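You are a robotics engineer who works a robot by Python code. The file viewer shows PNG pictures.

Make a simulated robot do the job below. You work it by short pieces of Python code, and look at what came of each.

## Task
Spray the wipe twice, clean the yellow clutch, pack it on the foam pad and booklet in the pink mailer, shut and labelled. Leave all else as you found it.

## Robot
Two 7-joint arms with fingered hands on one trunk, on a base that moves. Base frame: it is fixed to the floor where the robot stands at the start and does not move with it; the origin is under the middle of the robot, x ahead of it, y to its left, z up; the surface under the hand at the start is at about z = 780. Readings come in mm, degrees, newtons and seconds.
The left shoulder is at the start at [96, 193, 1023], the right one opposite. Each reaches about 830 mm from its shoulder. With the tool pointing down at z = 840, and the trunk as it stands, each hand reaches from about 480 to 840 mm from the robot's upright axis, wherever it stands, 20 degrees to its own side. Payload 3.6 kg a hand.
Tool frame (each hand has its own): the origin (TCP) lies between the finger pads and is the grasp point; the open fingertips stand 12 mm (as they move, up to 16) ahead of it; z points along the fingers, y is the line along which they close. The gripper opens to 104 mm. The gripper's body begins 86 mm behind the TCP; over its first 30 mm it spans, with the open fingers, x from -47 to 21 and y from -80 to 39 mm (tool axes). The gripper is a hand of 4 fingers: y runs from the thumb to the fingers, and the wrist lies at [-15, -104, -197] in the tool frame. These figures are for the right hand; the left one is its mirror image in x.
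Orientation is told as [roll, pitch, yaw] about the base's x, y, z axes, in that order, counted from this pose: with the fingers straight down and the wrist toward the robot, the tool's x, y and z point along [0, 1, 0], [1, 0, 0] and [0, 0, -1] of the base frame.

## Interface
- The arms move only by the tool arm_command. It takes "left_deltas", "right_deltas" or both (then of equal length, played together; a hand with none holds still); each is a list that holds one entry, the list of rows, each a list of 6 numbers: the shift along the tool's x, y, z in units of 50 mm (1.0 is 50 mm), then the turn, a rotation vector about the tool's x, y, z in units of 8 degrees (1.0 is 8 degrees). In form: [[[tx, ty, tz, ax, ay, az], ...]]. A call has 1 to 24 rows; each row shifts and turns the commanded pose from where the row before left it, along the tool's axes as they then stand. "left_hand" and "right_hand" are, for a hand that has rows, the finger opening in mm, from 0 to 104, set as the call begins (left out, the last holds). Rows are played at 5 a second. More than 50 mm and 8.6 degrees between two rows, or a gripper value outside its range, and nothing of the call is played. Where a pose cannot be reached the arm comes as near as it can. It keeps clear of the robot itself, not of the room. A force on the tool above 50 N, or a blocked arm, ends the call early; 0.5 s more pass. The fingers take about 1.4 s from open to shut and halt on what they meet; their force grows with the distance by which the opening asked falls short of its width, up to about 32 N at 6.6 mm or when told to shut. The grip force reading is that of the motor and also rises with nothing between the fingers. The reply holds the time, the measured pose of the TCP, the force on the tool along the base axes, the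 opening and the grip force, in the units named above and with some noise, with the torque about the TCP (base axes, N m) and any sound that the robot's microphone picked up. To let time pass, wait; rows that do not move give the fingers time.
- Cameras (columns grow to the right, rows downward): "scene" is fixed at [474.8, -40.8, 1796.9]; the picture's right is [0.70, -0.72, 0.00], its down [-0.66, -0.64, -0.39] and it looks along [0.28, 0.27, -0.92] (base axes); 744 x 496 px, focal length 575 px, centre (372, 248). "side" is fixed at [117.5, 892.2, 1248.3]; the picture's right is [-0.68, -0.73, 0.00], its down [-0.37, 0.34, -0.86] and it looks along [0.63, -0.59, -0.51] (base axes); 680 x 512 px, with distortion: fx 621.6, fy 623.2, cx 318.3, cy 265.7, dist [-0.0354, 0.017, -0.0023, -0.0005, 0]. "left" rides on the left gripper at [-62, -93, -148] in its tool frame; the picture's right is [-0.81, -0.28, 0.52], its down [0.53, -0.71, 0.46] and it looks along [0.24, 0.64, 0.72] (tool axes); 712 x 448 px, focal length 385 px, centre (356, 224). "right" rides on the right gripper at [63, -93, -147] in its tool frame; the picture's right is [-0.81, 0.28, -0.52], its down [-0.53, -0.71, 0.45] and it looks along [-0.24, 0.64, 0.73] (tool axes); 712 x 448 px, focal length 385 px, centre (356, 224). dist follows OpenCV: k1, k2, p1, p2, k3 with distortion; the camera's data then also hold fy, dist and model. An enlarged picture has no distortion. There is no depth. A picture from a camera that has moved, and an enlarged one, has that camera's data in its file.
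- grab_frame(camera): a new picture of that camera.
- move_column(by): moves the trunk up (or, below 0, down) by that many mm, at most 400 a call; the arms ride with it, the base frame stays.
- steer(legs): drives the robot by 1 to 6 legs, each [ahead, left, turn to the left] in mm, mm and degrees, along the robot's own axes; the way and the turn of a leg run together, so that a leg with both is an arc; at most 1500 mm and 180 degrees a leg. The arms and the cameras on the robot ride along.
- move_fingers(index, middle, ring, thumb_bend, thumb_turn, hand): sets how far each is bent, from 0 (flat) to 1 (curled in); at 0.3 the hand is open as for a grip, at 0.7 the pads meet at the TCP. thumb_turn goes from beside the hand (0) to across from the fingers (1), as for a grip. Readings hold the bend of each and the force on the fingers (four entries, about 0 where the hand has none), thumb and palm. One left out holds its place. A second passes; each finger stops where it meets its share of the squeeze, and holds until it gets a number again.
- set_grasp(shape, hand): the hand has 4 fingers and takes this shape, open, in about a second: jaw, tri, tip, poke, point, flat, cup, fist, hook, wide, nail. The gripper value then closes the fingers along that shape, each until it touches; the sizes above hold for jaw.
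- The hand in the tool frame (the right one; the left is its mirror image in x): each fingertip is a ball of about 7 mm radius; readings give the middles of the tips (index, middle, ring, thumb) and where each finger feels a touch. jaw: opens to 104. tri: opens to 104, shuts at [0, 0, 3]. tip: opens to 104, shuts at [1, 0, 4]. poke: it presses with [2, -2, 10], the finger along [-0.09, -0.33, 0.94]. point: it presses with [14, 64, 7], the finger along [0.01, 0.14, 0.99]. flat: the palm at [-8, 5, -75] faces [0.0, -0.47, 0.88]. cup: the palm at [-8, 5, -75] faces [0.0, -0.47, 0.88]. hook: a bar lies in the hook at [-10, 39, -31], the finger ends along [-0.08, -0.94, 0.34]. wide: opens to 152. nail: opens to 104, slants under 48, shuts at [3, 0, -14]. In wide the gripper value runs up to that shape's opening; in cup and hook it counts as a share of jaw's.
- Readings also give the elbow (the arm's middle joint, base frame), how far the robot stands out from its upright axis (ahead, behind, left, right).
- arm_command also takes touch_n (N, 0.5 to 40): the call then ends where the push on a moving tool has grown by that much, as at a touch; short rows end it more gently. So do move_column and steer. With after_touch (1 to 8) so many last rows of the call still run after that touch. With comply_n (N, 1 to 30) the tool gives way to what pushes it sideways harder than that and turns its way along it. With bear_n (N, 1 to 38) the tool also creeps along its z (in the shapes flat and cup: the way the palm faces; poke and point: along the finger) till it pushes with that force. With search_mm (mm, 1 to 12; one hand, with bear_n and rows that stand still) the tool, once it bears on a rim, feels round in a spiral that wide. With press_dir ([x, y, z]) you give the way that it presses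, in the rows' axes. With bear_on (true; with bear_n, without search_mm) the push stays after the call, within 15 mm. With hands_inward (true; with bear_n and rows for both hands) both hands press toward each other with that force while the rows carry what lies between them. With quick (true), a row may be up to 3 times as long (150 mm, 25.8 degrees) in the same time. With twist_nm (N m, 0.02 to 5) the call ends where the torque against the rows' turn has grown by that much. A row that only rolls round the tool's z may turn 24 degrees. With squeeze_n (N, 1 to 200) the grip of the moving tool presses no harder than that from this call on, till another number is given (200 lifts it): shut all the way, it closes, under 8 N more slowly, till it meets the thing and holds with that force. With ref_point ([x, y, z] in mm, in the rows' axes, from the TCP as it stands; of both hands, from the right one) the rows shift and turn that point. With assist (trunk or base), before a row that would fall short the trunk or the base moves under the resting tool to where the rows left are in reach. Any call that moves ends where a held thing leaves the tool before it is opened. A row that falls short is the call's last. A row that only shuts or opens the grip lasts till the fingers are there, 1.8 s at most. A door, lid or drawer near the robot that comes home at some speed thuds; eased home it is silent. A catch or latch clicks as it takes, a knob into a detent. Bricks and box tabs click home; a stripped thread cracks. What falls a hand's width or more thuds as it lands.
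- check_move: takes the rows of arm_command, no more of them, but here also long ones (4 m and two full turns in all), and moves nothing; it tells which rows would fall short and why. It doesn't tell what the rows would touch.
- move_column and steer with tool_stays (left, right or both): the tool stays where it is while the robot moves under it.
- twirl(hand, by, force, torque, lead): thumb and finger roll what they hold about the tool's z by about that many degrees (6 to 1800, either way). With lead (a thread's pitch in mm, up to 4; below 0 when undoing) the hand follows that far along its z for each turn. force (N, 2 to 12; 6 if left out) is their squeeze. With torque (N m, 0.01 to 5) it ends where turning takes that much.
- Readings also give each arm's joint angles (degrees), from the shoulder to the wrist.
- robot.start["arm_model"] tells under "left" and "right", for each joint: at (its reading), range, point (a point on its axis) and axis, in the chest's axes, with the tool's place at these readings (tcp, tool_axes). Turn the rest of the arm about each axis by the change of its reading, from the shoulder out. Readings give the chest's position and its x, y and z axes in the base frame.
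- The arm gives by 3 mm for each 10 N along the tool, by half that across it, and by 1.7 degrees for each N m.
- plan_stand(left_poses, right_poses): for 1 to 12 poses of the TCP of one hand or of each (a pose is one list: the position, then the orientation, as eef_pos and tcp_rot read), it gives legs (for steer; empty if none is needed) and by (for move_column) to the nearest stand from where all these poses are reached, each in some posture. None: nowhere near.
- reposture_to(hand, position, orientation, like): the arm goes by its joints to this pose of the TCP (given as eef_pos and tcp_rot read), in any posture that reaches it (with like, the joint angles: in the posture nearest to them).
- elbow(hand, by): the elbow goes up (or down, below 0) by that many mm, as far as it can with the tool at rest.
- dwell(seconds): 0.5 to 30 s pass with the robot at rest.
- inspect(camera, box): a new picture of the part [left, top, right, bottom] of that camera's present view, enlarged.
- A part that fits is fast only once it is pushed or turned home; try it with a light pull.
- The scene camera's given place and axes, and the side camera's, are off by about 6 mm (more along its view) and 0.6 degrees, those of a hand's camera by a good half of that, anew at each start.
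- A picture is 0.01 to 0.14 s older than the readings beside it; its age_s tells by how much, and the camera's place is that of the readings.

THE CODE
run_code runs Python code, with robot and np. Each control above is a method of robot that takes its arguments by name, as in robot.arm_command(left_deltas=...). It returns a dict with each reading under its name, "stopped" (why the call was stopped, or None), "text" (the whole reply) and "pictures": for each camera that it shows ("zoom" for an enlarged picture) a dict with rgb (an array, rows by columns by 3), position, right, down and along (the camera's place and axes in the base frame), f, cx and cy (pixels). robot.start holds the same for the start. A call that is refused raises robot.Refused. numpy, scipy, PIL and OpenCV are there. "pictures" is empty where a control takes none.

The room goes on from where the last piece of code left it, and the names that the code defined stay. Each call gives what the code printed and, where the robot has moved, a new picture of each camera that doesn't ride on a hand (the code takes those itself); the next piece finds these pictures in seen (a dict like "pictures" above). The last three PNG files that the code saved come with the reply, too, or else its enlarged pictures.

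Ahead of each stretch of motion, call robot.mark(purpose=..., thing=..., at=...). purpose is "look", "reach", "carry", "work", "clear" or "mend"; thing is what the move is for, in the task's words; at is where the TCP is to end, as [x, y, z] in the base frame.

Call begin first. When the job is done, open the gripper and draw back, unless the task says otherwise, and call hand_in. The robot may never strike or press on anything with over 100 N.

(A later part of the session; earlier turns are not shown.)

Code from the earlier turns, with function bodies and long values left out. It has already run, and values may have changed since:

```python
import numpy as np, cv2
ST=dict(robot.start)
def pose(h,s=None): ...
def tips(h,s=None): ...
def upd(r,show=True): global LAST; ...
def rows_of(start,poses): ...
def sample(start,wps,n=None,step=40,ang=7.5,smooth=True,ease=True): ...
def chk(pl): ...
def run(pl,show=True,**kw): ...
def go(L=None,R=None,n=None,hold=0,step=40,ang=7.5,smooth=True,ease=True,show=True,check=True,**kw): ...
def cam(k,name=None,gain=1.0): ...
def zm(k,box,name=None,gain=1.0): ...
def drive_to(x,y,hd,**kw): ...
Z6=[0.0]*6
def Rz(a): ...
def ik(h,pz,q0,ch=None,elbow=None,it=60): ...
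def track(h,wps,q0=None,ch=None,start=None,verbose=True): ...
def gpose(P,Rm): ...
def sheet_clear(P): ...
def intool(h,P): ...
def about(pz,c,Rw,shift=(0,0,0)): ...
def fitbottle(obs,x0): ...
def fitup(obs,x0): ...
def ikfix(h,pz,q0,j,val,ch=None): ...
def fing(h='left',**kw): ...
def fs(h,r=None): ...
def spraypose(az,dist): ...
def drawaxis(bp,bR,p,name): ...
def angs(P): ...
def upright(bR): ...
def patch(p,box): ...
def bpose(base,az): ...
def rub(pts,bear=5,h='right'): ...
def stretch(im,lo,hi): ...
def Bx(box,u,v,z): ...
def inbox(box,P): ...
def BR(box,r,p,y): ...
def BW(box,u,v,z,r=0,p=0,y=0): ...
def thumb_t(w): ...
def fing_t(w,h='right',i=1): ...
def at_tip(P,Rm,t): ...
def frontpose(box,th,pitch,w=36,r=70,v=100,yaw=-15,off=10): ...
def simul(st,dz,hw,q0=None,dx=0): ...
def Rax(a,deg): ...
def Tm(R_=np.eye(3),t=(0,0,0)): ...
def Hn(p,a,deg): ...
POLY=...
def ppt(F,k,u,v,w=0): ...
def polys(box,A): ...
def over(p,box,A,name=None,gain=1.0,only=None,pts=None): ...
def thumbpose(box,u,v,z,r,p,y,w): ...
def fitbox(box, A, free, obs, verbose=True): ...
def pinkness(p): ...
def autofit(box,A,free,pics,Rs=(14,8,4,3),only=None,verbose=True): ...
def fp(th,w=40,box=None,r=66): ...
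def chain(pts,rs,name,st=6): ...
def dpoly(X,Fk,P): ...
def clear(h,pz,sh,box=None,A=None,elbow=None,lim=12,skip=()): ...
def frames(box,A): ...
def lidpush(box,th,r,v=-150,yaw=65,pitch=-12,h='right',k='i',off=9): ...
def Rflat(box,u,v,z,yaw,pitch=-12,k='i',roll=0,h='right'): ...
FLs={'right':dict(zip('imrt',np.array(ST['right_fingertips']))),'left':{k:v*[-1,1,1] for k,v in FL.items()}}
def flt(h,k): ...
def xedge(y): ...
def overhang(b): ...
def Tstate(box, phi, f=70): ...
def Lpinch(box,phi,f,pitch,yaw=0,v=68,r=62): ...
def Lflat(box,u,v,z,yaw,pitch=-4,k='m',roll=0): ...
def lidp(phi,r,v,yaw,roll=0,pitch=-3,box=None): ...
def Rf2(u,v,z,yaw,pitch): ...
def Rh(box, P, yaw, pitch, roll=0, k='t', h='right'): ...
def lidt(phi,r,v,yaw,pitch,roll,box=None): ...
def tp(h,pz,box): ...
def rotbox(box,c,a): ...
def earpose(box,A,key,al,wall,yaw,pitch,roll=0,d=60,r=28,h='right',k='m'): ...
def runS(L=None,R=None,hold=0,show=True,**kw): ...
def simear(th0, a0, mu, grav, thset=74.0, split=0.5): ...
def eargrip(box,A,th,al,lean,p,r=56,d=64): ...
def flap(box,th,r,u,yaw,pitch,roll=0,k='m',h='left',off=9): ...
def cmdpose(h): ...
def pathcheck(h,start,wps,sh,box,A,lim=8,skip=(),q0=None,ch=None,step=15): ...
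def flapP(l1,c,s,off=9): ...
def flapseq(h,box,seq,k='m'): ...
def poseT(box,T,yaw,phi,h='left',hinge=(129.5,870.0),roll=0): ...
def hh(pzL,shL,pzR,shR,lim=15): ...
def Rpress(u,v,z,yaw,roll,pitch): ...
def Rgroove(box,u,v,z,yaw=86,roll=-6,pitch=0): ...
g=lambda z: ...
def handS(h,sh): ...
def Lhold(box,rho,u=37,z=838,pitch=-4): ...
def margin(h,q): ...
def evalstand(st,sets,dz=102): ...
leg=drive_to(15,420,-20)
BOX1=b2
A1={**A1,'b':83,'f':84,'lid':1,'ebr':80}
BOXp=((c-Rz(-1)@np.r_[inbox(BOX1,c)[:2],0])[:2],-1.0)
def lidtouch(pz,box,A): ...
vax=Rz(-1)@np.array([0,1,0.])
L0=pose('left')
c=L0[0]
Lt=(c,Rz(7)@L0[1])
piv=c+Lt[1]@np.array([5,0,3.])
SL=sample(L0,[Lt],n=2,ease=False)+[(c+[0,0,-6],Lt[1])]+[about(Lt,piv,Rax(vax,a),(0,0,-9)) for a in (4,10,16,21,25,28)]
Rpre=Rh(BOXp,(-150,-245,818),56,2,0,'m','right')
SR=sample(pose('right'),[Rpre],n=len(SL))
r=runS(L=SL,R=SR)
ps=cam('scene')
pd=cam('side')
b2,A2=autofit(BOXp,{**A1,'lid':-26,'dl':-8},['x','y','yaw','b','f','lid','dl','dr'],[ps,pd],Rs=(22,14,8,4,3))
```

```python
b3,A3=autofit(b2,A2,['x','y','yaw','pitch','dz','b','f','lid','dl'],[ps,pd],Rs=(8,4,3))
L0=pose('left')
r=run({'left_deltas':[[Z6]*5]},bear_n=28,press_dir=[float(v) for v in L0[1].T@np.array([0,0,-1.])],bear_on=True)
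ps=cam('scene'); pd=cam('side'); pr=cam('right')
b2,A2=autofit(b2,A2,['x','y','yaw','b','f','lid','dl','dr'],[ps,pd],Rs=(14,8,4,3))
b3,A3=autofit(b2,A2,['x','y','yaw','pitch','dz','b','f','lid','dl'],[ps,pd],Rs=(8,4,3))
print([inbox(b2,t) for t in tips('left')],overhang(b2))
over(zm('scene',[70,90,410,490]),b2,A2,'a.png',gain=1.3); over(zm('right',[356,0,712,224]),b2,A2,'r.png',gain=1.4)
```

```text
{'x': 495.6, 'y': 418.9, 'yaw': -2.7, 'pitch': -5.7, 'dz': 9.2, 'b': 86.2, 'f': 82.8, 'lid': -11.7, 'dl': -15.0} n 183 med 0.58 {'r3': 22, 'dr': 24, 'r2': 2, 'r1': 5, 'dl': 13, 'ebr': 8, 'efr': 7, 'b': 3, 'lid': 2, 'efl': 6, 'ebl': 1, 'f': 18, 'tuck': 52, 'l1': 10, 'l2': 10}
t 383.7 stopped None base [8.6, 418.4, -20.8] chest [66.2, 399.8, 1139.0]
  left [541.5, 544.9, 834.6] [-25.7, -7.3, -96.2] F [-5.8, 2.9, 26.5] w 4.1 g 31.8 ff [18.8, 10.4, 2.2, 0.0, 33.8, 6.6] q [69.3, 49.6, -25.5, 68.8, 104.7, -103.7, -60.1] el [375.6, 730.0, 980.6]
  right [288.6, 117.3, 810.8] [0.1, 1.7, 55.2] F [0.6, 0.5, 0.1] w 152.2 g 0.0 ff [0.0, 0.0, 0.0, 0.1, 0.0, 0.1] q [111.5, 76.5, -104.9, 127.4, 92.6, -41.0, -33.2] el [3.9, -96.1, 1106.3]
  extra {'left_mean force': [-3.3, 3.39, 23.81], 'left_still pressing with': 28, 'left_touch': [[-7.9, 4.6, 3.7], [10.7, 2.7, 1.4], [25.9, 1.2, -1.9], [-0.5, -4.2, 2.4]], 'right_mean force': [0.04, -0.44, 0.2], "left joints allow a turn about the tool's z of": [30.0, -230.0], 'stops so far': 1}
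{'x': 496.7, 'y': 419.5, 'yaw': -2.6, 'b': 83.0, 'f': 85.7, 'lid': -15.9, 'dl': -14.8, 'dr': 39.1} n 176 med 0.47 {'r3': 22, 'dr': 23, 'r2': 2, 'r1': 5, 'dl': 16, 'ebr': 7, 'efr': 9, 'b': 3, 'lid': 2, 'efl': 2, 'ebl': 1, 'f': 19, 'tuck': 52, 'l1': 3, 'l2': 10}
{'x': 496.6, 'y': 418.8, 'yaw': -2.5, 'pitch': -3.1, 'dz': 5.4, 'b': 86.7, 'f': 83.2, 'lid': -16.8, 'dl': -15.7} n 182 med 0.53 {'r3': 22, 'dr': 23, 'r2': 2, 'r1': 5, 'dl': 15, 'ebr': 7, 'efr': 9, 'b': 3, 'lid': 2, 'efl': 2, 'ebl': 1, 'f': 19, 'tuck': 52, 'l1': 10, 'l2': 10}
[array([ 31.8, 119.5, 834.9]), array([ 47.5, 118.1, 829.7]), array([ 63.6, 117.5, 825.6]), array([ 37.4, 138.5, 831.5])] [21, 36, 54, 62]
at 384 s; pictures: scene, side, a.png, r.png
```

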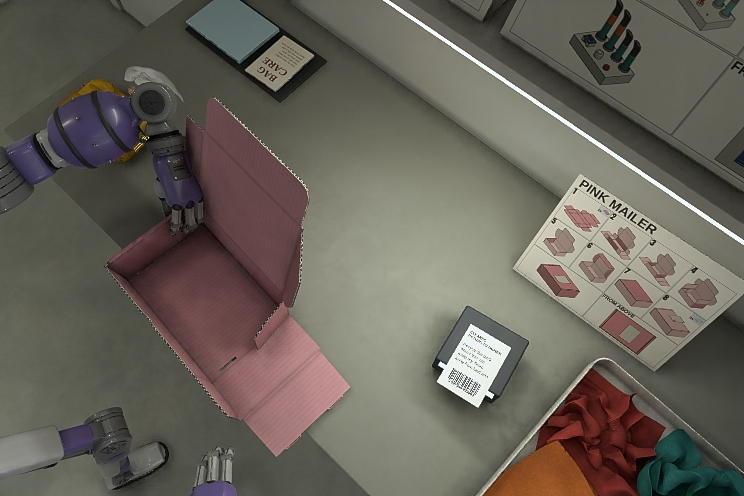

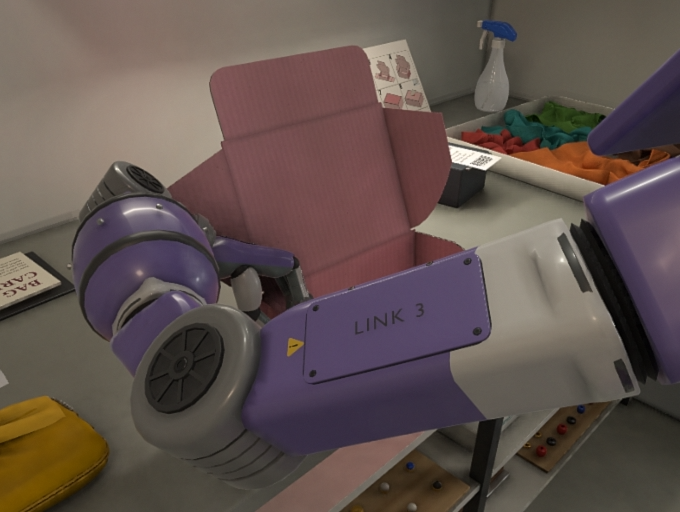

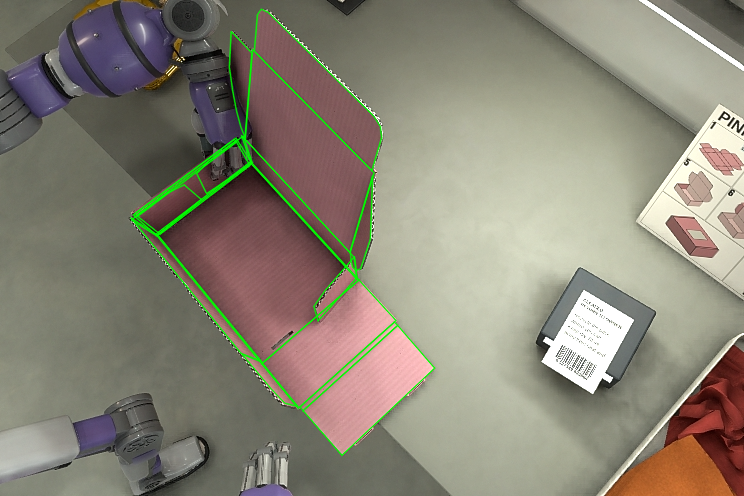

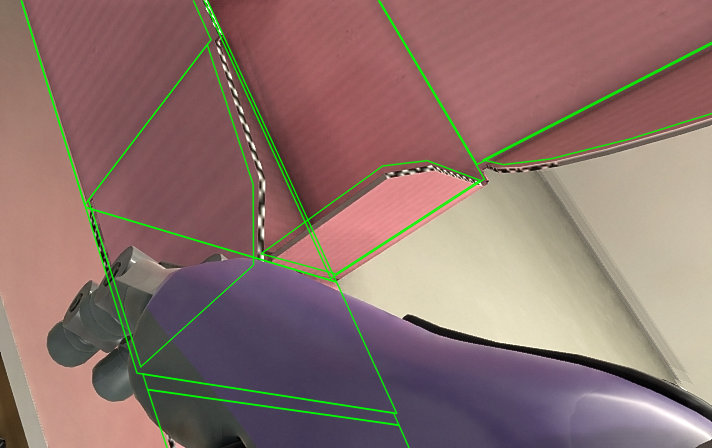

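```python
BOX1=b2; vax=Rz(BOX1[1])@np.array([0,1,0.])
L0=pose('left'); piv=L0[0]+L0[1]@np.array([3,0,3.])
S=[about(L0,piv,Rax(vax,a)) for a in (2.5,5,7)]
pl={'left_deltas':[rows_of(L0,S)+[Z6]*4]}; chk(pl)
r=run(pl,bear_n=35,press_dir=[float(v) for v in S[1][1].T@np.array([0,0,-1.])],bear_on=True)
ps=cam('scene'); pd=cam('side'); pr=cam('right')
b3,A3=autofit(b3,{**A3,'lid':-24},['x','y','yaw','pitch','dz','b','f','lid','dl','dr'],[ps,pd],Rs=(22,14,8,4,3))
F=frames(b3,A3); print([round((np.linalg.inv(F['base'])@np.r_[ppt(F,'dr',u,v),1])[0]) for u,v in POLY['dr']])
over(zm('scene',[70,90,410,490]),b3,A3,'a.png',gain=1.3); over(zm('right',[356,0,712,224]),b3,A3,'r.png',gain=1.4)
```

```text
7 rows: every row is in reach
left fingertips at the last pose, as now bent (base frame): [[533.0, 538.0, 825.0], [548.0, 537.0, 816.0], [563.0, 534.0, 811.0], [540.0, 555.0, 821.0]]
t 385.3 stopped None base [8.7, 418.4, -20.8] chest [65.4, 398.7, 1138.9]
  left [543.7, 544.5, 833.9] [-31.9, -8.4, -95.6] F [-5.7, 2.9, 35.9] w 4.2 g 31.9 ff [18.7, 10.7, 6.8, 0.0, 33.4, 8.1] q [73.6, 46.2, -27.6, 59.5, 104.8, -108.8, -60.5] el [389.9, 715.8, 977.8]
  right [288.2, 117.3, 811.0] [0.1, 1.7, 55.2] F [-0.1, 0.3, -0.4] w 152.2 g 0.1 ff [0.0, 0.0, 0.0, 0.0, 0.1, 0.0] q [111.5, 76.5, -104.9, 127.4, 92.6, -41.0, -33.2] el [3.9, -96.1, 1106.3]
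  extra {'left_mean force': [-5.22, 3.72, 35.95], 'left_still pressing with': 35, 'left_touch': [[-7.6, 5.1, 3.4], [10.9, 2.9, 2.7], [37.1, 31.0, -54.0], [-1.3, -5.5, 1.6]], 'right_mean force': [-0.1, 0.15, 0.19], "left joints allow a turn about the tool's z of": [10.0, -220.0], 'stops so far': 1}
{'x': 497.7, 'y': 418.2, 'yaw': -2.0, 'pitch': -3.7, 'dz': 6.6, 'b': 86.7, 'f': 83.2, 'lid': -32.7, 'dl': -13.6, 'dr': 39.2} n 179 med 0.52 {'r3': 21, 'dr': 25, 'r2': 2, 'r1': 5, 'dl': 12, 'ebr': 8, 'efr': 8, 'b': 4, 'lid': 2, 'efl': 3, 'f': 18, 'tuck': 50, 'l1': 10, 'l2': 11}
[95, 88, 86, 89, 99, 138, 191]
at 385 s; pictures: scene, side, a.png, r.png
```

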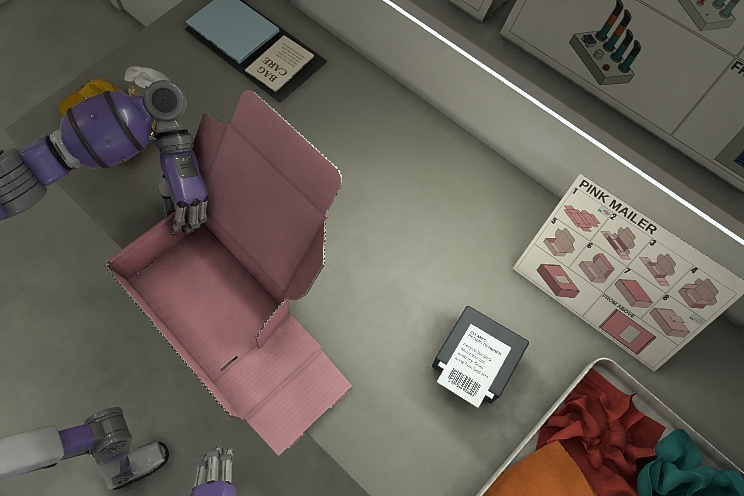

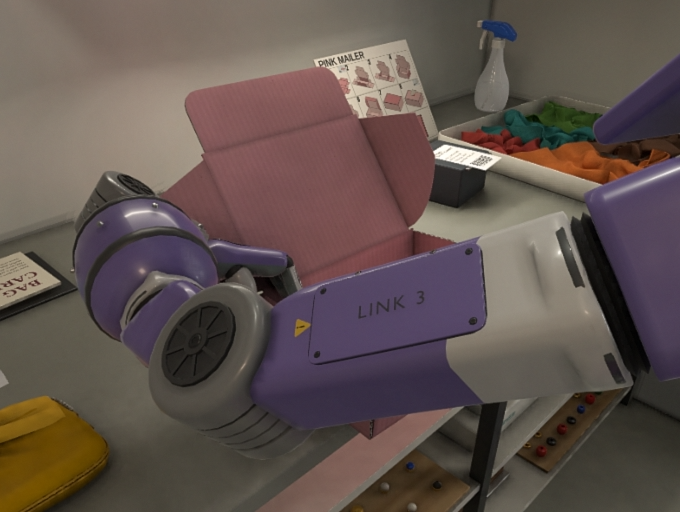

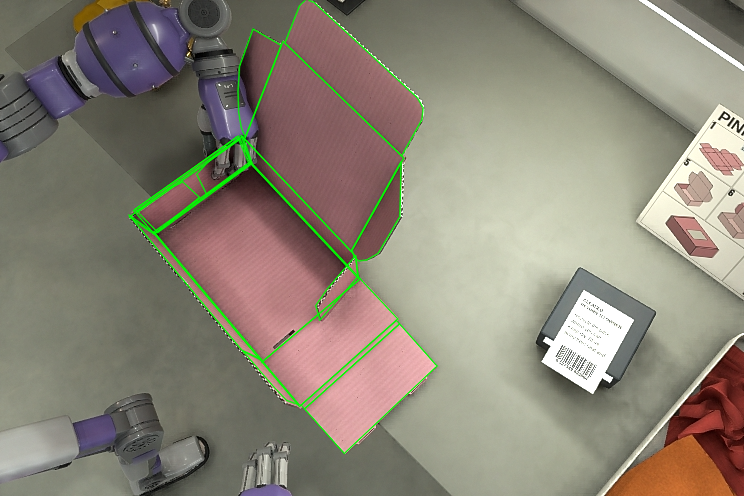

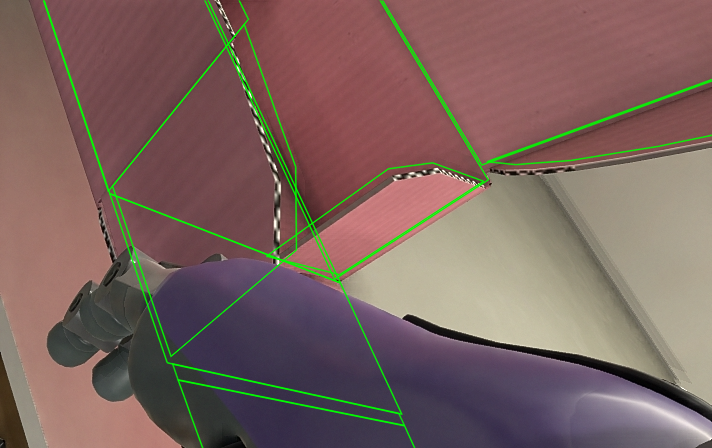

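```python
b2,A2=autofit(b3,{**A3,'pitch':0,'dz':0,'b':83,'f':85},['x','y','yaw','b','f','lid','dl','dr'],[ps,pd,pr],Rs=(14,8,4,3))
F=frames(b2,A2); print([round(inbox(b2,ppt(F,'dr',u,v))[0]) for u,v in POLY['dr']],overhang(b2))
over(zm('right',[356,0,712,224]),b2,A2,'r.png',gain=1.4); over(zm('scene',[200,280,360,470]),b2,A2,'a.png',gain=1.2)
BOX1=b2; A1={**A2}
seqFR=[(-5,84,57,66,34),(28,87,63,62,36),(58,88,72,60,38),(88,86,81,62,38),(108,84,87,66,38),(123,84,91,68,38)]
q=np.array(ST['right_joint angles']); PFR=[]
for al,w,yaw,d,r_ in seqFR:
    pz,A=earpose(BOX1,A1,'efr',al,w,yaw,3,d=d,r=r_,h='right'); PFR.append(pz); q,e,a,pts=ik('right',pz,q)
    print(al,[np.round(inbox(BOX1,pz[0]+pz[1]@flt('right',k))).tolist() for k in 'irt'],q,clear('right',pz,'W',BOX1,A,pts[3],lim=10,skip=('efr',)))
```

```text
{'x': 497.4, 'y': 418.0, 'yaw': -2.0, 'b': 82.1, 'f': 86.6, 'lid': -31.3, 'dl': -12.6, 'dr': 39.5} n 184 med 0.55 {'r3': 22, 'dr': 28, 'r2': 2, 'r1': 5, 'dl': 12, 'ebr': 13, 'base': 1, 'efr': 9, 'b': 9, 'lid': 2, 'efl': 2, 'ebl': 1, 'f': 19, 'tuck': 50, 'l1': 2, 'l2': 7}
[101, 95, 94, 99, 110, 152, 205] [23, 37, 52, 58]
-5 [[-137.0, -185.0, 813.0], [-108.0, -201.0, 815.0], [-222.0, -324.0, 823.0]] [ 111.4   65.3 -105.5  128.8   79.   -40.7  -13.3] []
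28 [[-94.0, -187.0, 819.0], [-64.0, -200.0, 821.0], [-165.0, -334.0, 828.0]] [ 113.9   57.6 -104.   116.7   93.9  -43.   -29.3] []
58 [[-63.0, -170.0, 822.0], [-31.0, -178.0, 824.0], [-110.0, -325.0, 831.0]] [ 113.8   48.  -101.6  104.7  104.7  -48.   -44.1] []
88 [[-47.0, -140.0, 825.0], [-14.0, -143.0, 827.0], [-68.0, -302.0, 834.0]] [113.2  39.1 -99.3  95.5 110.3 -53.4 -54. ] []
108 [[-43.0, -123.0, 827.0], [-10.0, -122.0, 830.0], [-48.0, -285.0, 837.0]] [112.9  34.1 -98.1  90.5 112.8 -57.2 -59.8] []
123 [[-44.0, -108.0, 827.0], [-11.0, -105.0, 830.0], [-37.0, -271.0, 837.0]] [112.6  30.8 -97.6  87.9 113.8 -59.2 -62.9] []
at 385 s; pictures: r.png, a.png
```

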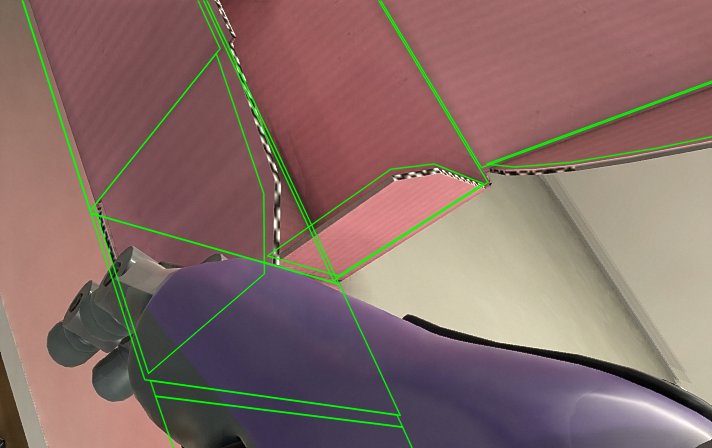

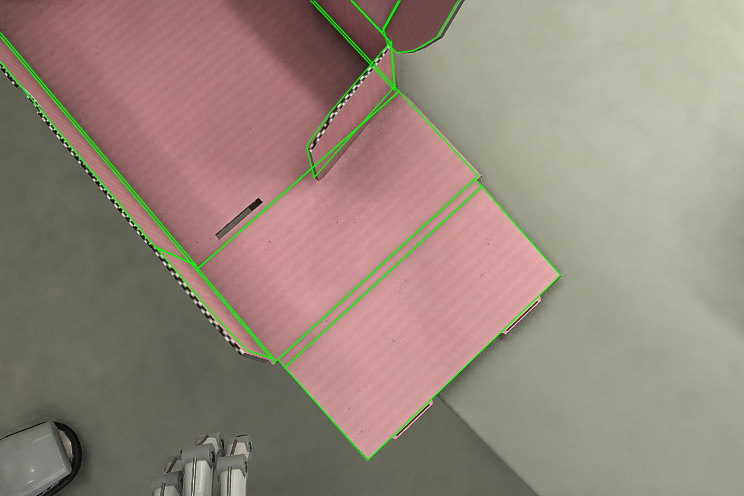

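```python
robot.mark(purpose='work',thing='pink mailer: fold the right front ear in',at=[float(v) for v in PFR[-1][0]])
r=go(R=PFR,step=19)
ps=cam('scene'); pr=cam('right')
b2,A2=autofit(BOX1,{**A1,'efr':122},['x','y','yaw','f','efr'],[ps,cam('side'),pr],Rs=(14,8,4,3))
over(zm('scene',[180,280,360,470]),b2,{**A2,'efr':122},'a.png',gain=1.2)
```

```text
t 389.2 stopped None base [8.7, 418.4, -20.8] chest [67.0, 399.0, 1142.1]
  left [545.2, 544.0, 834.3] [-31.8, -8.6, -95.3] F [-4.4, 4.9, 34.0] w 4.4 g 32.2 ff [19.4, 11.1, 8.7, 0.0, 31.9, 7.6] q [73.2, 46.0, -27.5, 59.1, 104.8, -108.5, -60.9] el [392.5, 716.3, 980.8]
  right [457.0, 230.0, 815.9] [-0.2, 3.1, 88.6] F [0.4, -1.4, -0.2] w 151.0 g 0.1 ff [0.8, 0.0, 0.1, 0.0, 0.0, 0.0] q [111.6, 30.4, -97.1, 86.9, 113.1, -59.2, -63.1] el [229.7, -8.6, 1079.3]
  extra {'left_still pressing with': 35, 'left_touch': [[-6.9, 4.9, 4.1], [11.1, 3.6, 2.1], [36.1, 30.3, -54.9], [-1.8, -5.5, 2.1]], 'right_touch': [[10.3, 89.8, -10.7], None, None, None], "right joints allow a turn about the tool's z of": [200.0, -130.0], 'stops so far': 1}
{'x': 502.3, 'y': 416.6, 'yaw': -1.5, 'f': 85.0, 'efr': 54.3} n 200 med 1.0 {'r3': 16, 'dr': 25, 'r2': 1, 'l3': 1, 'r1': 19, 'dl': 12, 'ebr': 8, 'base': 17, 'efr': 10, 'b': 4, 'lid': 2, 'efl': 2, 'ebl': 1, 'f': 35, 'tuck': 29, 'l1': 5, 'l2': 13}
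at 389 s; pictures: scene, side, a.png
```

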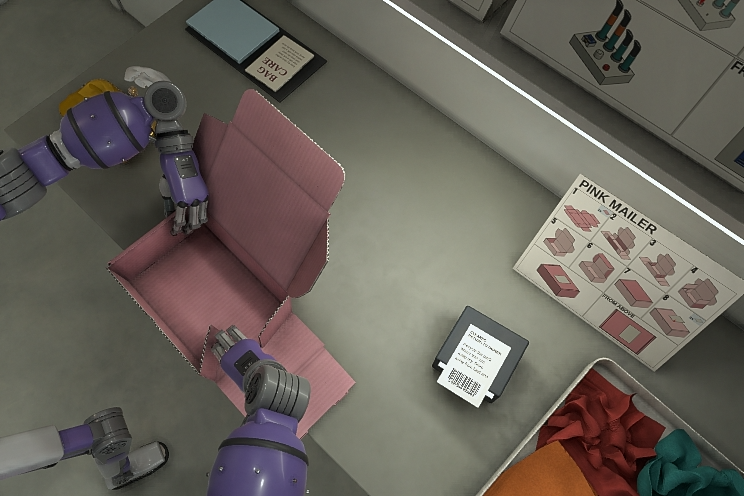

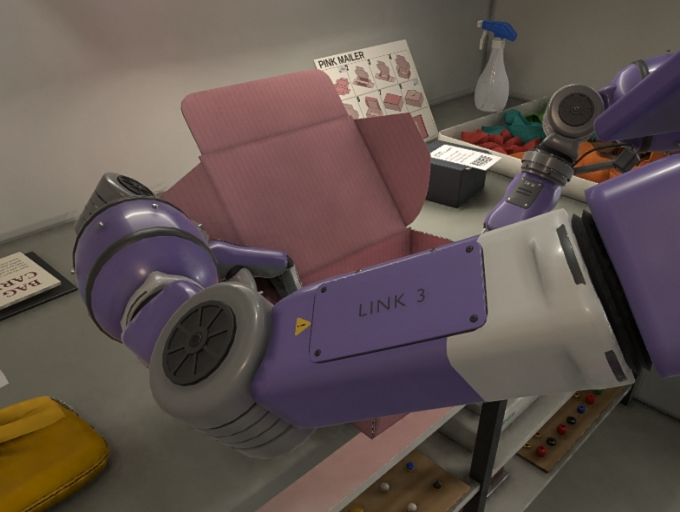

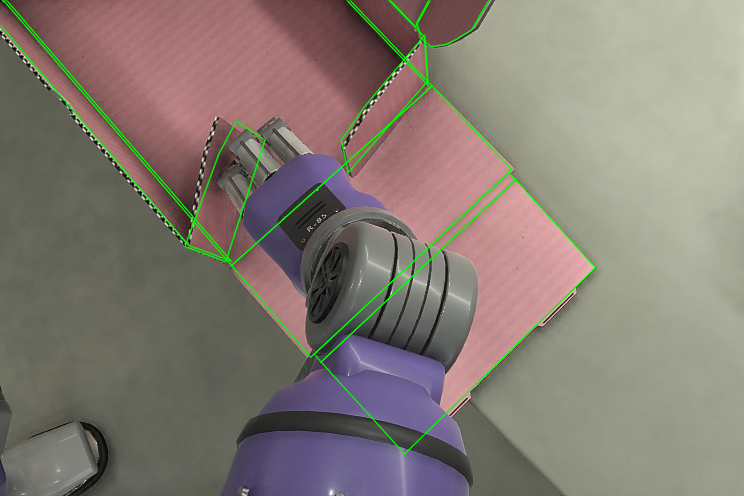

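```python
BOX1=(np.array([501.5,417.3]),-1.4); A1={**A1,'f':84}
q=np.array(ST['right_joint angles']); P2=[]
for al,w,yaw,d,r_ in [(128,84,92,66,38),(142,84,95,64,38),(156,84,98,62,38)]:
    pz,A=earpose(BOX1,A1,'efr',al,w,yaw,3,d=d,r=r_,h='right'); P2.append(pz); q,e,a,pts=ik('right',pz,q)
    print(al,inbox(BOX1,pz[0]),[np.round(inbox(BOX1,pz[0]+pz[1]@flt('right',k))).tolist() for k in 'irt'],q,clear('right',pz,'W',BOX1,A,pts[3],lim=10))
print(inbox(BOX1,pose('right')[0]),[inbox(BOX1,t) for t in tips('right')])
r=go(R=P2[1:],step=8,touch_n=5)
over(zm('scene',[180,280,360,470]),BOX1,{**A1,'efr':156},'a.png',gain=1.2)
```

```text
128 [ -38.2 -185.4  818.6] [[-47.0, -105.0, 827.0], [-14.0, -101.0, 829.0], [-37.0, -267.0, 836.0]] [111.6  29.6 -96.8  86.1 113.8 -60.5 -64.9] ['efr:i -0', 'efr:m 9']
142 [ -41.5 -174.3  817.8] [[-54.0, -94.0, 826.0], [-22.0, -89.0, 828.0], [-36.0, -256.0, 835.0]] [111.4  28.1 -96.7  86.  113.9 -61.4 -66.3] ['efr:i -0']
156 [ -46.9 -164.8  816.8] [[-64.0, -86.0, 825.0], [-31.0, -79.0, 827.0], [-38.0, -246.0, 834.0]] [111.3  27.  -96.8  86.4 114.  -62.2 -67.6] ['efr:i -0']
[ -39.9 -188.3  815.9] [array([ -45.9, -104.2,  824.7]), array([ -29.5, -103.6,  824.2]), array([ -12.7, -103.9,  827.9]), array([ -40.8, -271. ,  836.1])]
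t 390.7 stopped None base [8.7, 418.4, -20.8] chest [67.0, 399.0, 1142.1]
  left [545.2, 544.0, 834.2] [-31.8, -8.6, -95.3] F [-4.6, 3.3, 33.2] w 4.4 g 32.9 ff [19.4, 10.9, 9.4, 0.1, 31.8, 7.4] q [73.2, 46.0, -27.5, 59.1, 104.8, -108.5, -60.9] el [392.5, 716.3, 980.8]
  right [450.7, 255.5, 818.2] [0.3, 3.2, 96.7] F [0.3, -0.6, -0.8] w 151.3 g 0.0 ff [0.7, 0.0, 0.0, 0.1, 0.0, 0.1] q [111.2, 26.7, -96.3, 86.1, 113.7, -63.0, -67.2] el [245.7, 4.4, 1075.4]
  extra {'left_still pressing with': 35, 'left_touch': [[-7.2, 5.2, 4.0], [11.0, 2.7, 1.8], [36.0, 29.8, -55.0], [-2.0, -5.1, 0.7]], 'right_touch': [[11.8, 85.9, -14.6], None, None, None], "right joints allow a turn about the tool's z of": [200.0, -120.0], 'stops so far': 1}
at 391 s; pictures: scene, side, a.png
```

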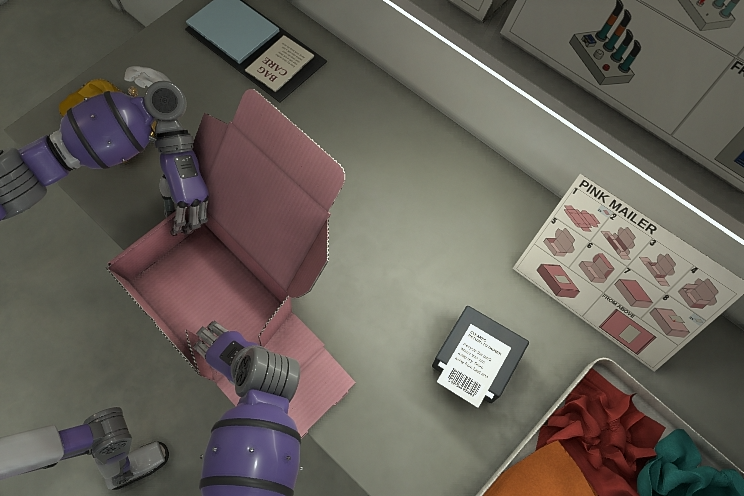

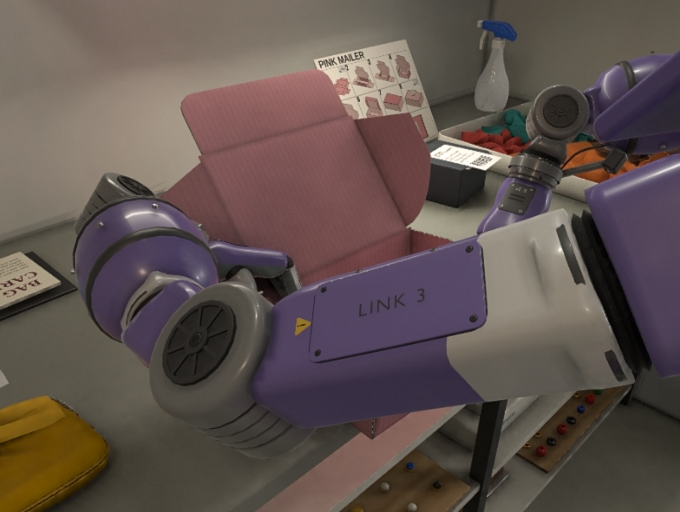

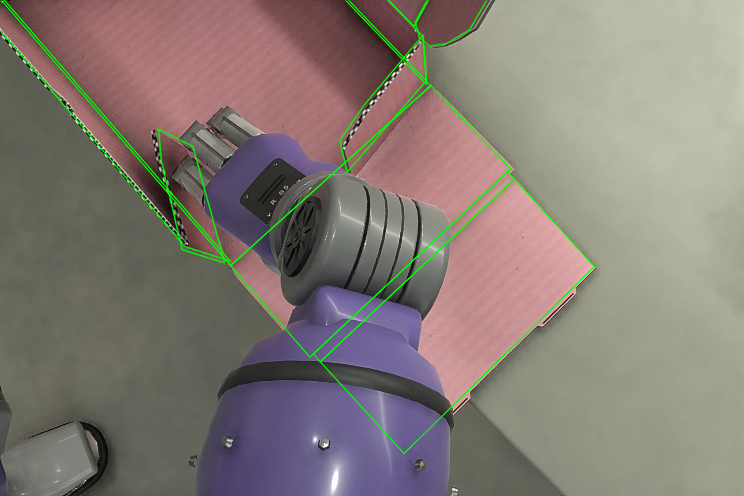

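```python
backR=[earpose(BOX1,A1,'efr',al,84,yaw,3,d=d,r=38,h='right')[0] for al,yaw,d in [(130,92,65),(102,85,66),(76,77,68)]]
wE=[Rh(BOX1,(-58,-215,824),68,0,0,'m'),Rh(BOX1,(-104,-298,797),56,-14,0,'m'),Rh(BOX1,(-92,-312,750),51,-23,0,'m')]
seqR=[(-8.5,0,64,-64,50,-24),(4,4,62,-62,52,-25),(17,14,59,-55,58,-24),(35,20,57,-40,66,-22),(55,18,55,-22,76,-20),(70,17,55,-6,83,-18),(87,17,55,2,88,-16),(90,38,56,2,90,-14),(90,60,58,2,90,-11),(90,82,64,2,90,-7)]
FSR=flapseq('right',BOX1,seqR)
q=pathcheck('right',backR[-1],wE+[FSR[0][0]],'W',BOX1,{**A1,'efr':76},lim=6,q0=ik('right',backR[-1],ST['right_joint angles'])[0])
for pz,a in FSR:
    q,e,an,pts=ik('right',pz,q); A={**A1,**a,'efr':max(80,a['r1']),'ebr':max(80,a['r1'])}
    print(a['r1'],a['r2']*2,[np.round(inbox(BOX1,pz[0]+pz[1]@flt('right',k))).tolist() for k in 'mt'],q,round(e),clear('right',pz,'W',BOX1,A,pts[3],lim=10,skip=('r3',)))
S=sample(pose('right'),backR,step=15,ease=False)+sample(backR[-1],wE,step=34)
robot.mark(purpose='reach',thing='pink mailer: right side flap',at=[float(v) for v in wE[-1][0]])
r=runS(R=S)
ps=cam('scene'); pr=cam('right')
b2,A2=autofit(BOX1,{**A1,'efr':82},['x','y','yaw','f','b','lid'],[ps,cam('side')],Rs=(14,8,4,3))
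over(zm('scene',[180,280,360,470]),b2,{**A2,'efr':82},'a.png',gain=1.2); over(pr,b2,{**A2,'efr':82},'r.png',gain=1.3)
```

```text
(12, [-154.0, -357.0, 750.0], 0, ['r3:r 3'])
(13, [-153.0, -358.0, 736.0], 0, ['r3:r 5'])
(18, [-117.0, -330.0, 706.0], 0, ['table:r 4', 'r3:m 4'])
right end q [  75.7   62.2  -84.2   89.4  155.5  -31.  -107.6]
-8.5 0.0 [[-64.0, -284.0, 750.0], [-170.0, -391.0, 685.0]] [  75.7   62.2  -84.2   89.4  155.5  -31.  -107.6] 0 ['table:r 4']
4 4.0 [[-62.0, -285.0, 788.0], [-164.0, -395.0, 720.0]] [  80.7   64.8  -85.3   92.6  153.7  -33.8 -103.3] 0 ['table:r 7']
17 14.0 [[-55.0, -274.0, 831.0], [-146.0, -395.0, 766.0]] [ 90.6  64.7 -88.6  94.  147.8 -39.9 -94.4] 0 []
35 20.0 [[-40.0, -246.0, 876.0], [-114.0, -380.0, 816.0]] [100.6  60.  -90.5  93.  142.1 -47.7 -85.5] 0 []
55 18.0 [[-22.0, -208.0, 906.0], [-72.0, -355.0, 851.0]] [107.   50.5 -90.6  86.3 140.  -57.4 -82.6] 0 []
70 17.0 [[-6.0, -175.0, 921.0], [-38.0, -328.0, 872.0]] [110.6  41.6 -90.9  79.6 139.  -63.6 -81.9] 0 []
87 17.0 [[2.0, -132.0, 927.0], [-16.0, -290.0, 883.0]] [112.9  34.2 -91.7  76.6 137.6 -65.3 -80.2] 0 []
90 38.0 [[2.0, -103.0, 921.0], [-11.0, -263.0, 883.0]] [113.9  30.5 -93.1  77.  135.7 -63.8 -78. ] 0 []
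90 60.0 [[2.0, -84.0, 907.0], [-11.0, -245.0, 878.0]] [114.9  28.2 -95.2  78.7 132.9 -60.8 -74.4] 0 []
90 82.0 [[2.0, -66.0, 888.0], [-11.0, -229.0, 869.0]] [116.1  25.3 -98.2  79.8 129.3 -57.9 -70.4] 0 []
t 394.1 stopped None base [8.6, 418.4, -20.8] chest [66.9, 398.9, 1141.6]
  left [544.4, 543.5, 832.5] [-31.7, -8.7, -95.6] F [-5.1, 1.6, 34.7] w 4.5 g 31.9 ff [19.6, 10.9, 10.9, 0.1, 31.7, 6.5] q [73.4, 45.9, -27.6, 58.8, 104.7, -108.7, -61.2] el [393.1, 715.9, 978.2]
  right [346.8, 61.5, 705.2] [0.0, -23.3, 49.5] F [-0.2, 0.4, -0.5] w 152.0 g 0.1 ff [0.0, 0.0, 0.0, 0.0, 0.0, 0.1] q [69.4, 66.2, -76.9, 88.7, 153.1, -37.0, -108.2] el [14.0, -78.8, 1017.2]
  extra {'left_still pressing with': 35, 'left_touch': [[-7.5, 5.3, 4.5], [11.7, 2.2, 1.9], [35.6, 29.5, -55.4], [-1.7, -4.3, 1.5]], "right joints allow a turn about the tool's z of": [70.0, -130.0], 'stops so far': 1}
{'x': 499.8, 'y': 416.6, 'yaw': -1.1, 'f': 86.2, 'b': 82.7, 'lid': -34.2} n 178 med 0.54 {'r3': 22, 'dr': 23, 'r2': 2, 'r1': 10, 'dl': 12, 'ebr': 8, 'base': 2, 'efr': 5, 'b': 4, 'lid': 1, 'efl': 2, 'f': 23, 'tuck': 50, 'l1': 3, 'l2': 11}
at 394 s; pictures: scene, side, a.png, r.png
```

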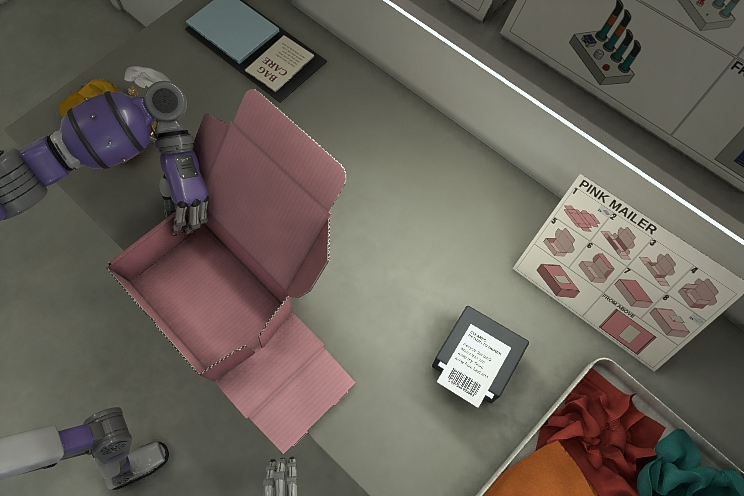

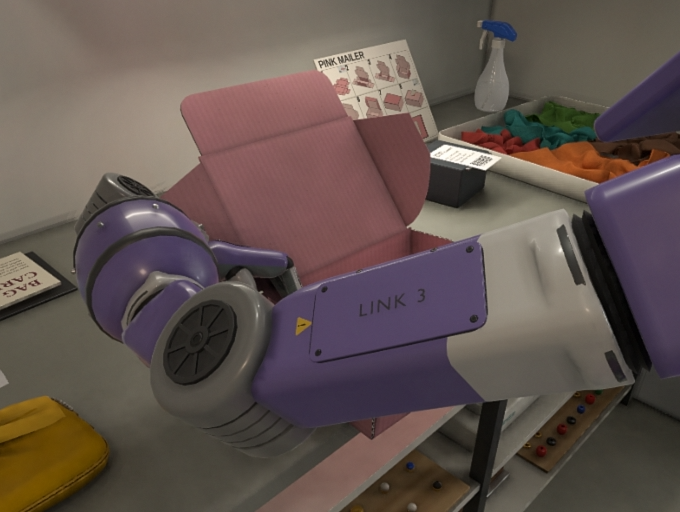

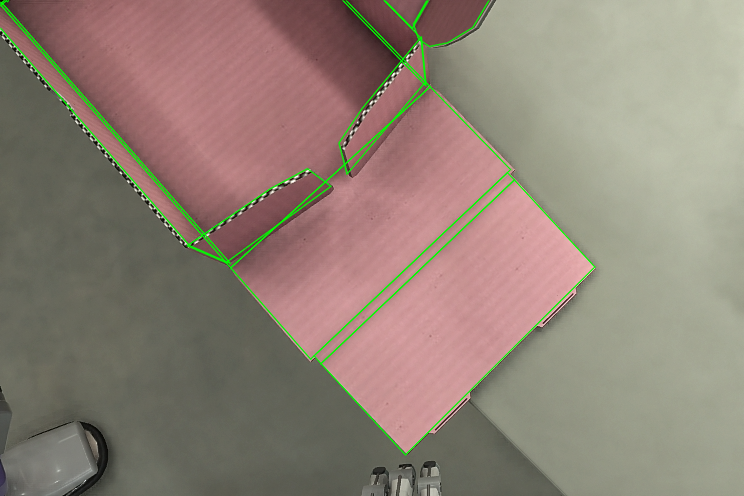

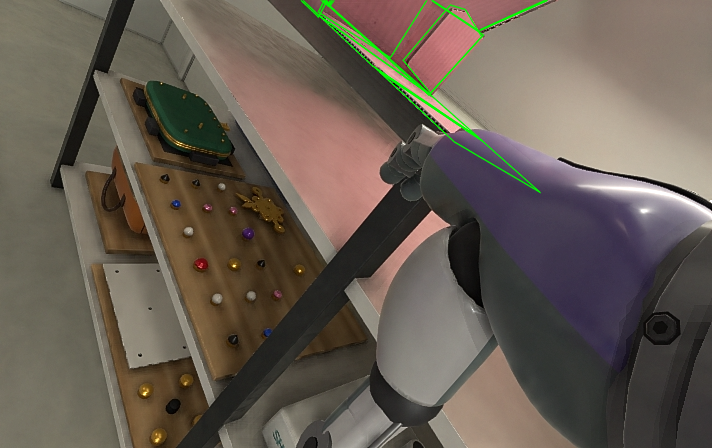

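```python
BOX1=(np.array([500.5,416.8]),-1.2); A1={**A2,'efr':82}
seqR=[(-8.5,0,64,-66,50,-24),(4,4,62,-64,52,-25),(17,14,59,-56,58,-24),(35,20,57,-40,66,-22),(55,18,55,-22,76,-20),(70,17,55,-6,83,-18),(87,17,55,2,88,-16),(90,38,56,2,90,-14),(90,60,58,2,90,-11),(90,82,64,2,90,-7)]
FSR=flapseq('right',BOX1,seqR); W1=[f[0] for f in FSR[:7]]
robot.mark(purpose='work',thing='pink mailer: raise the right side flap',at=[float(v) for v in W1[-1][0]])
r=go(R=W1,step=19)
print([inbox(BOX1,t) for t in tips('right')])
ps=cam('scene')
b2,A2=autofit(BOX1,{**A1,'r1':87,'r2':9,'r3':8,'efr':88,'ebr':88},['x','y','yaw','f','b','lid','dr'],[ps,cam('side')],Rs=(14,8,4,3))
over(zm('scene',[180,260,360,430]),b2,A2,'a.png',gain=1.2); over(cam('right'),b2,A2,'r.png',gain=1.3); over(cam('left'),b2,A2,'l.png',gain=1.3)
```

```text
t 398.2 stopped None base [8.7, 418.4, -20.8] chest [65.8, 398.8, 1139.5]
  left [544.2, 543.0, 831.8] [-31.7, -8.8, -95.5] F [-5.0, 2.2, 34.2] w 4.5 g 31.8 ff [20.0, 11.0, 12.0, 0.0, 30.7, 6.2] q [73.3, 46.0, -27.4, 59.0, 104.9, -108.6, -61.1] el [390.7, 714.3, 979.4]
  right [486.3, 208.3, 893.4] [0.2, -15.8, 87.1] F [-0.5, -1.5, -0.4] w 152.1 g 0.1 ff [1.0, 0.0, 0.0, 0.1, 0.0, 0.0] q [105.6, 33.0, -78.5, 75.2, 127.5, -71.7, -75.6] el [218.1, -19.6, 1059.8]
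  extra {'left_still pressing with': 35, 'left_touch': [[-7.4, 5.2, 3.9], [10.7, 3.2, 2.4], [35.9, 29.9, -56.1], [-1.5, -3.7, 2.0]], 'right_touch': [[9.7, 90.0, -9.4], None, None, None], "right joints allow a turn about the tool's z of": [50.0, -110.0], 'stops so far': 1}
[array([ -12.8, -132.3,  930.2]), array([   3.5, -132.6,  927.5]), array([  19.8, -133.5,  932. ]), array([ -13.1, -293.4,  885.7])]
{'x': 501.1, 'y': 415.5, 'yaw': -0.4, 'f': 86.4, 'b': 82.4, 'lid': -34.7, 'dr': 39.1} n 178 med 0.56 {'r3': 12, 'dr': 22, 'r1': 17, 'dl': 11, 'ebr': 5, 'base': 10, 'efr': 5, 'b': 3, 'lid': 1, 'efl': 3, 'f': 23, 'tuck': 50, 'l1': 5, 'l2': 11}
at 398 s; pictures: scene, side, a.png, r.png, l.png
```

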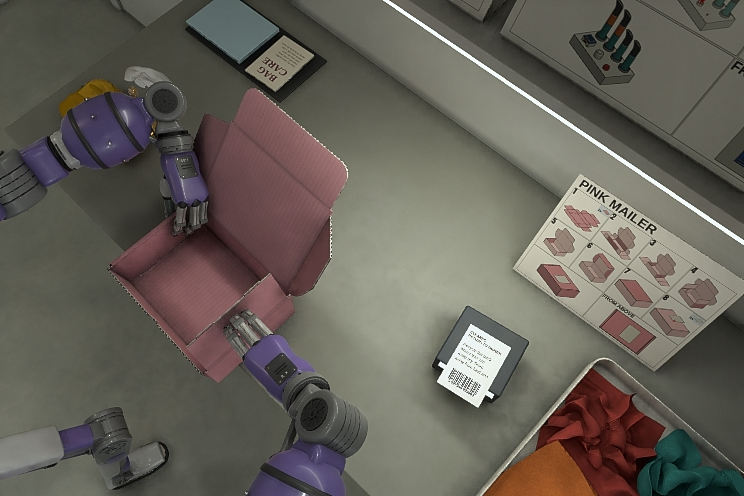

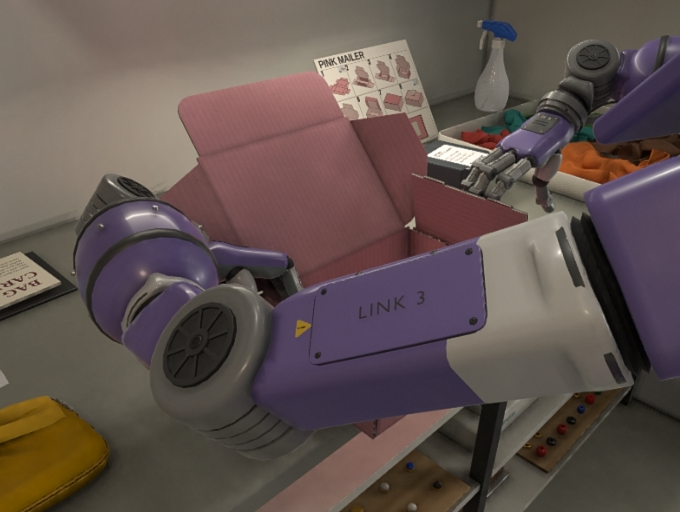

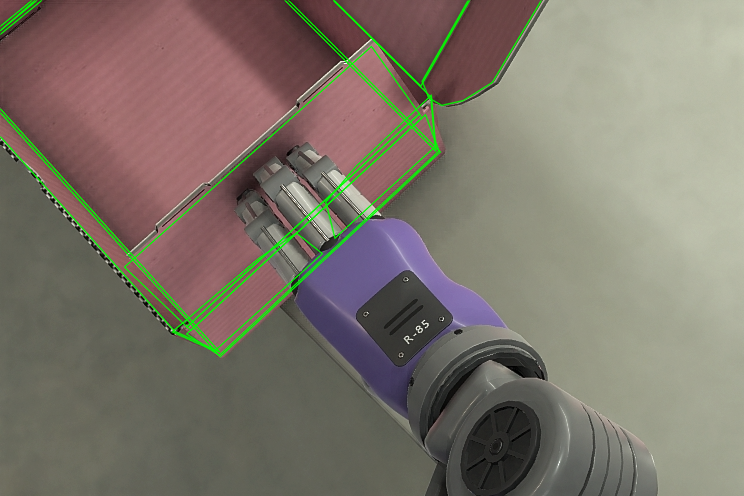

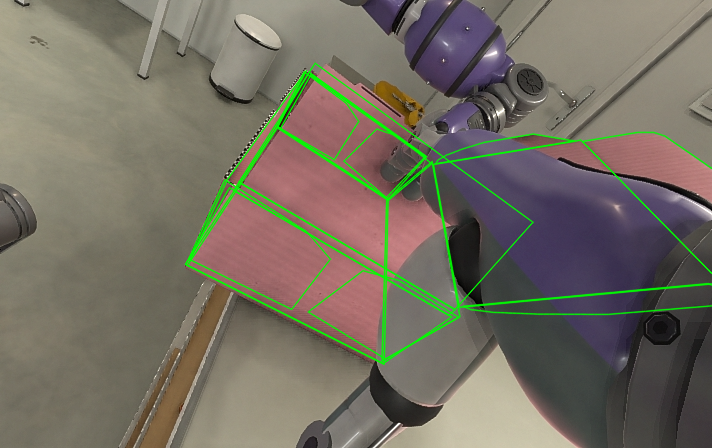

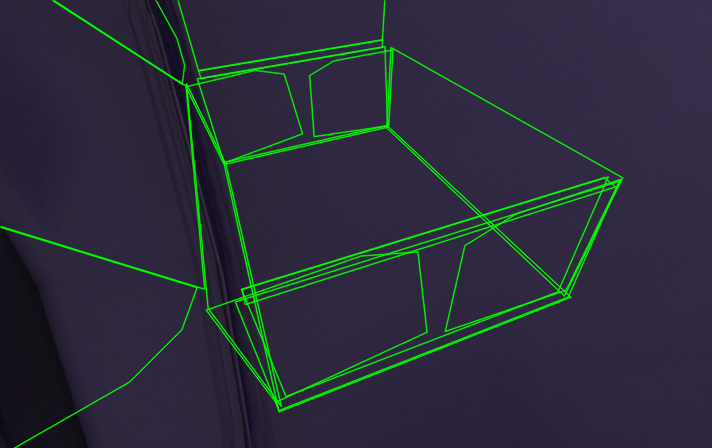

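```python
BOX1=(np.array([501.0,416.2]),-0.6)
W3=[f[0] for f in flapseq('right',BOX1,[(90,38,54,3,90,-14),(90,60,54,3,90,-11),(90,80,58,4,90,-8)])]
robot.mark(purpose='work',thing='pink mailer: roll the right inner wall over the ears',at=[float(v) for v in W3[-1][0]])
r=go(R=W3,step=14,touch_n=9)
print([inbox(BOX1,t) for t in tips('right')])
ps=cam('scene')
b2,A2=autofit(BOX1,{**A1,'r1':90,'r2':35,'r3':45,'efr':90,'ebr':90},['x','y','yaw','f','b','lid'],[ps,cam('side')],Rs=(14,8,4,3))
over(zm('scene',[180,260,360,430]),b2,A2,'a.png',gain=1.2); over(cam('right'),b2,A2,'r.png',gain=1.3)
```

```text
t 401.3 stopped None base [8.7, 418.5, -20.8] chest [65.7, 398.8, 1139.6]
  left [544.0, 543.1, 831.5] [-31.5, -8.8, -95.6] F [-4.2, 3.0, 33.2] w 4.5 g 31.8 ff [19.8, 10.7, 13.3, 0.1, 30.9, 6.4] q [73.3, 46.0, -27.5, 59.1, 104.8, -108.5, -61.2] el [390.7, 714.3, 979.4]
  right [491.7, 265.7, 867.8] [-0.2, -8.7, 89.2] F [0.0, -0.1, 1.4] w 152.2 g 0.1 ff [0.0, 1.8, 0.0, 0.0, 0.0, 0.0] q [107.6, 25.8, -84.2, 77.8, 120.0, -66.0, -68.4] el [246.4, 7.0, 1061.2]
  extra {'left_still pressing with': 35, 'left_touch': [[-6.9, 6.5, 4.3], [11.7, 3.4, 1.6], [34.8, 29.6, -55.7], [-1.8, -3.9, 1.5]], 'right_touch': [None, [-7.2, 88.9, -6.8], None, None], "right joints allow a turn about the tool's z of": [220.0, -110.0], 'stops so far': 1}
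[array([-12.8, -70.2, 894.8]), array([  2.9, -70.4, 894.9]), array([ 19.8, -70.5, 896.9]), array([  -8.9, -235.6,  870.7])]
{'x': 499.7, 'y': 415.6, 'yaw': -0.5, 'f': 87.2, 'b': 81.6, 'lid': -33.8} n 173 med 0.59 {'r3': 5, 'dr': 24, 'r2': 3, 'r1': 12, 'dl': 12, 'ebr': 5, 'base': 8, 'efr': 5, 'b': 2, 'lid': 1, 'efl': 3, 'f': 23, 'tuck': 50, 'l1': 9, 'l2': 11}
at 401 s; pictures: scene, side, a.png, r.png
```

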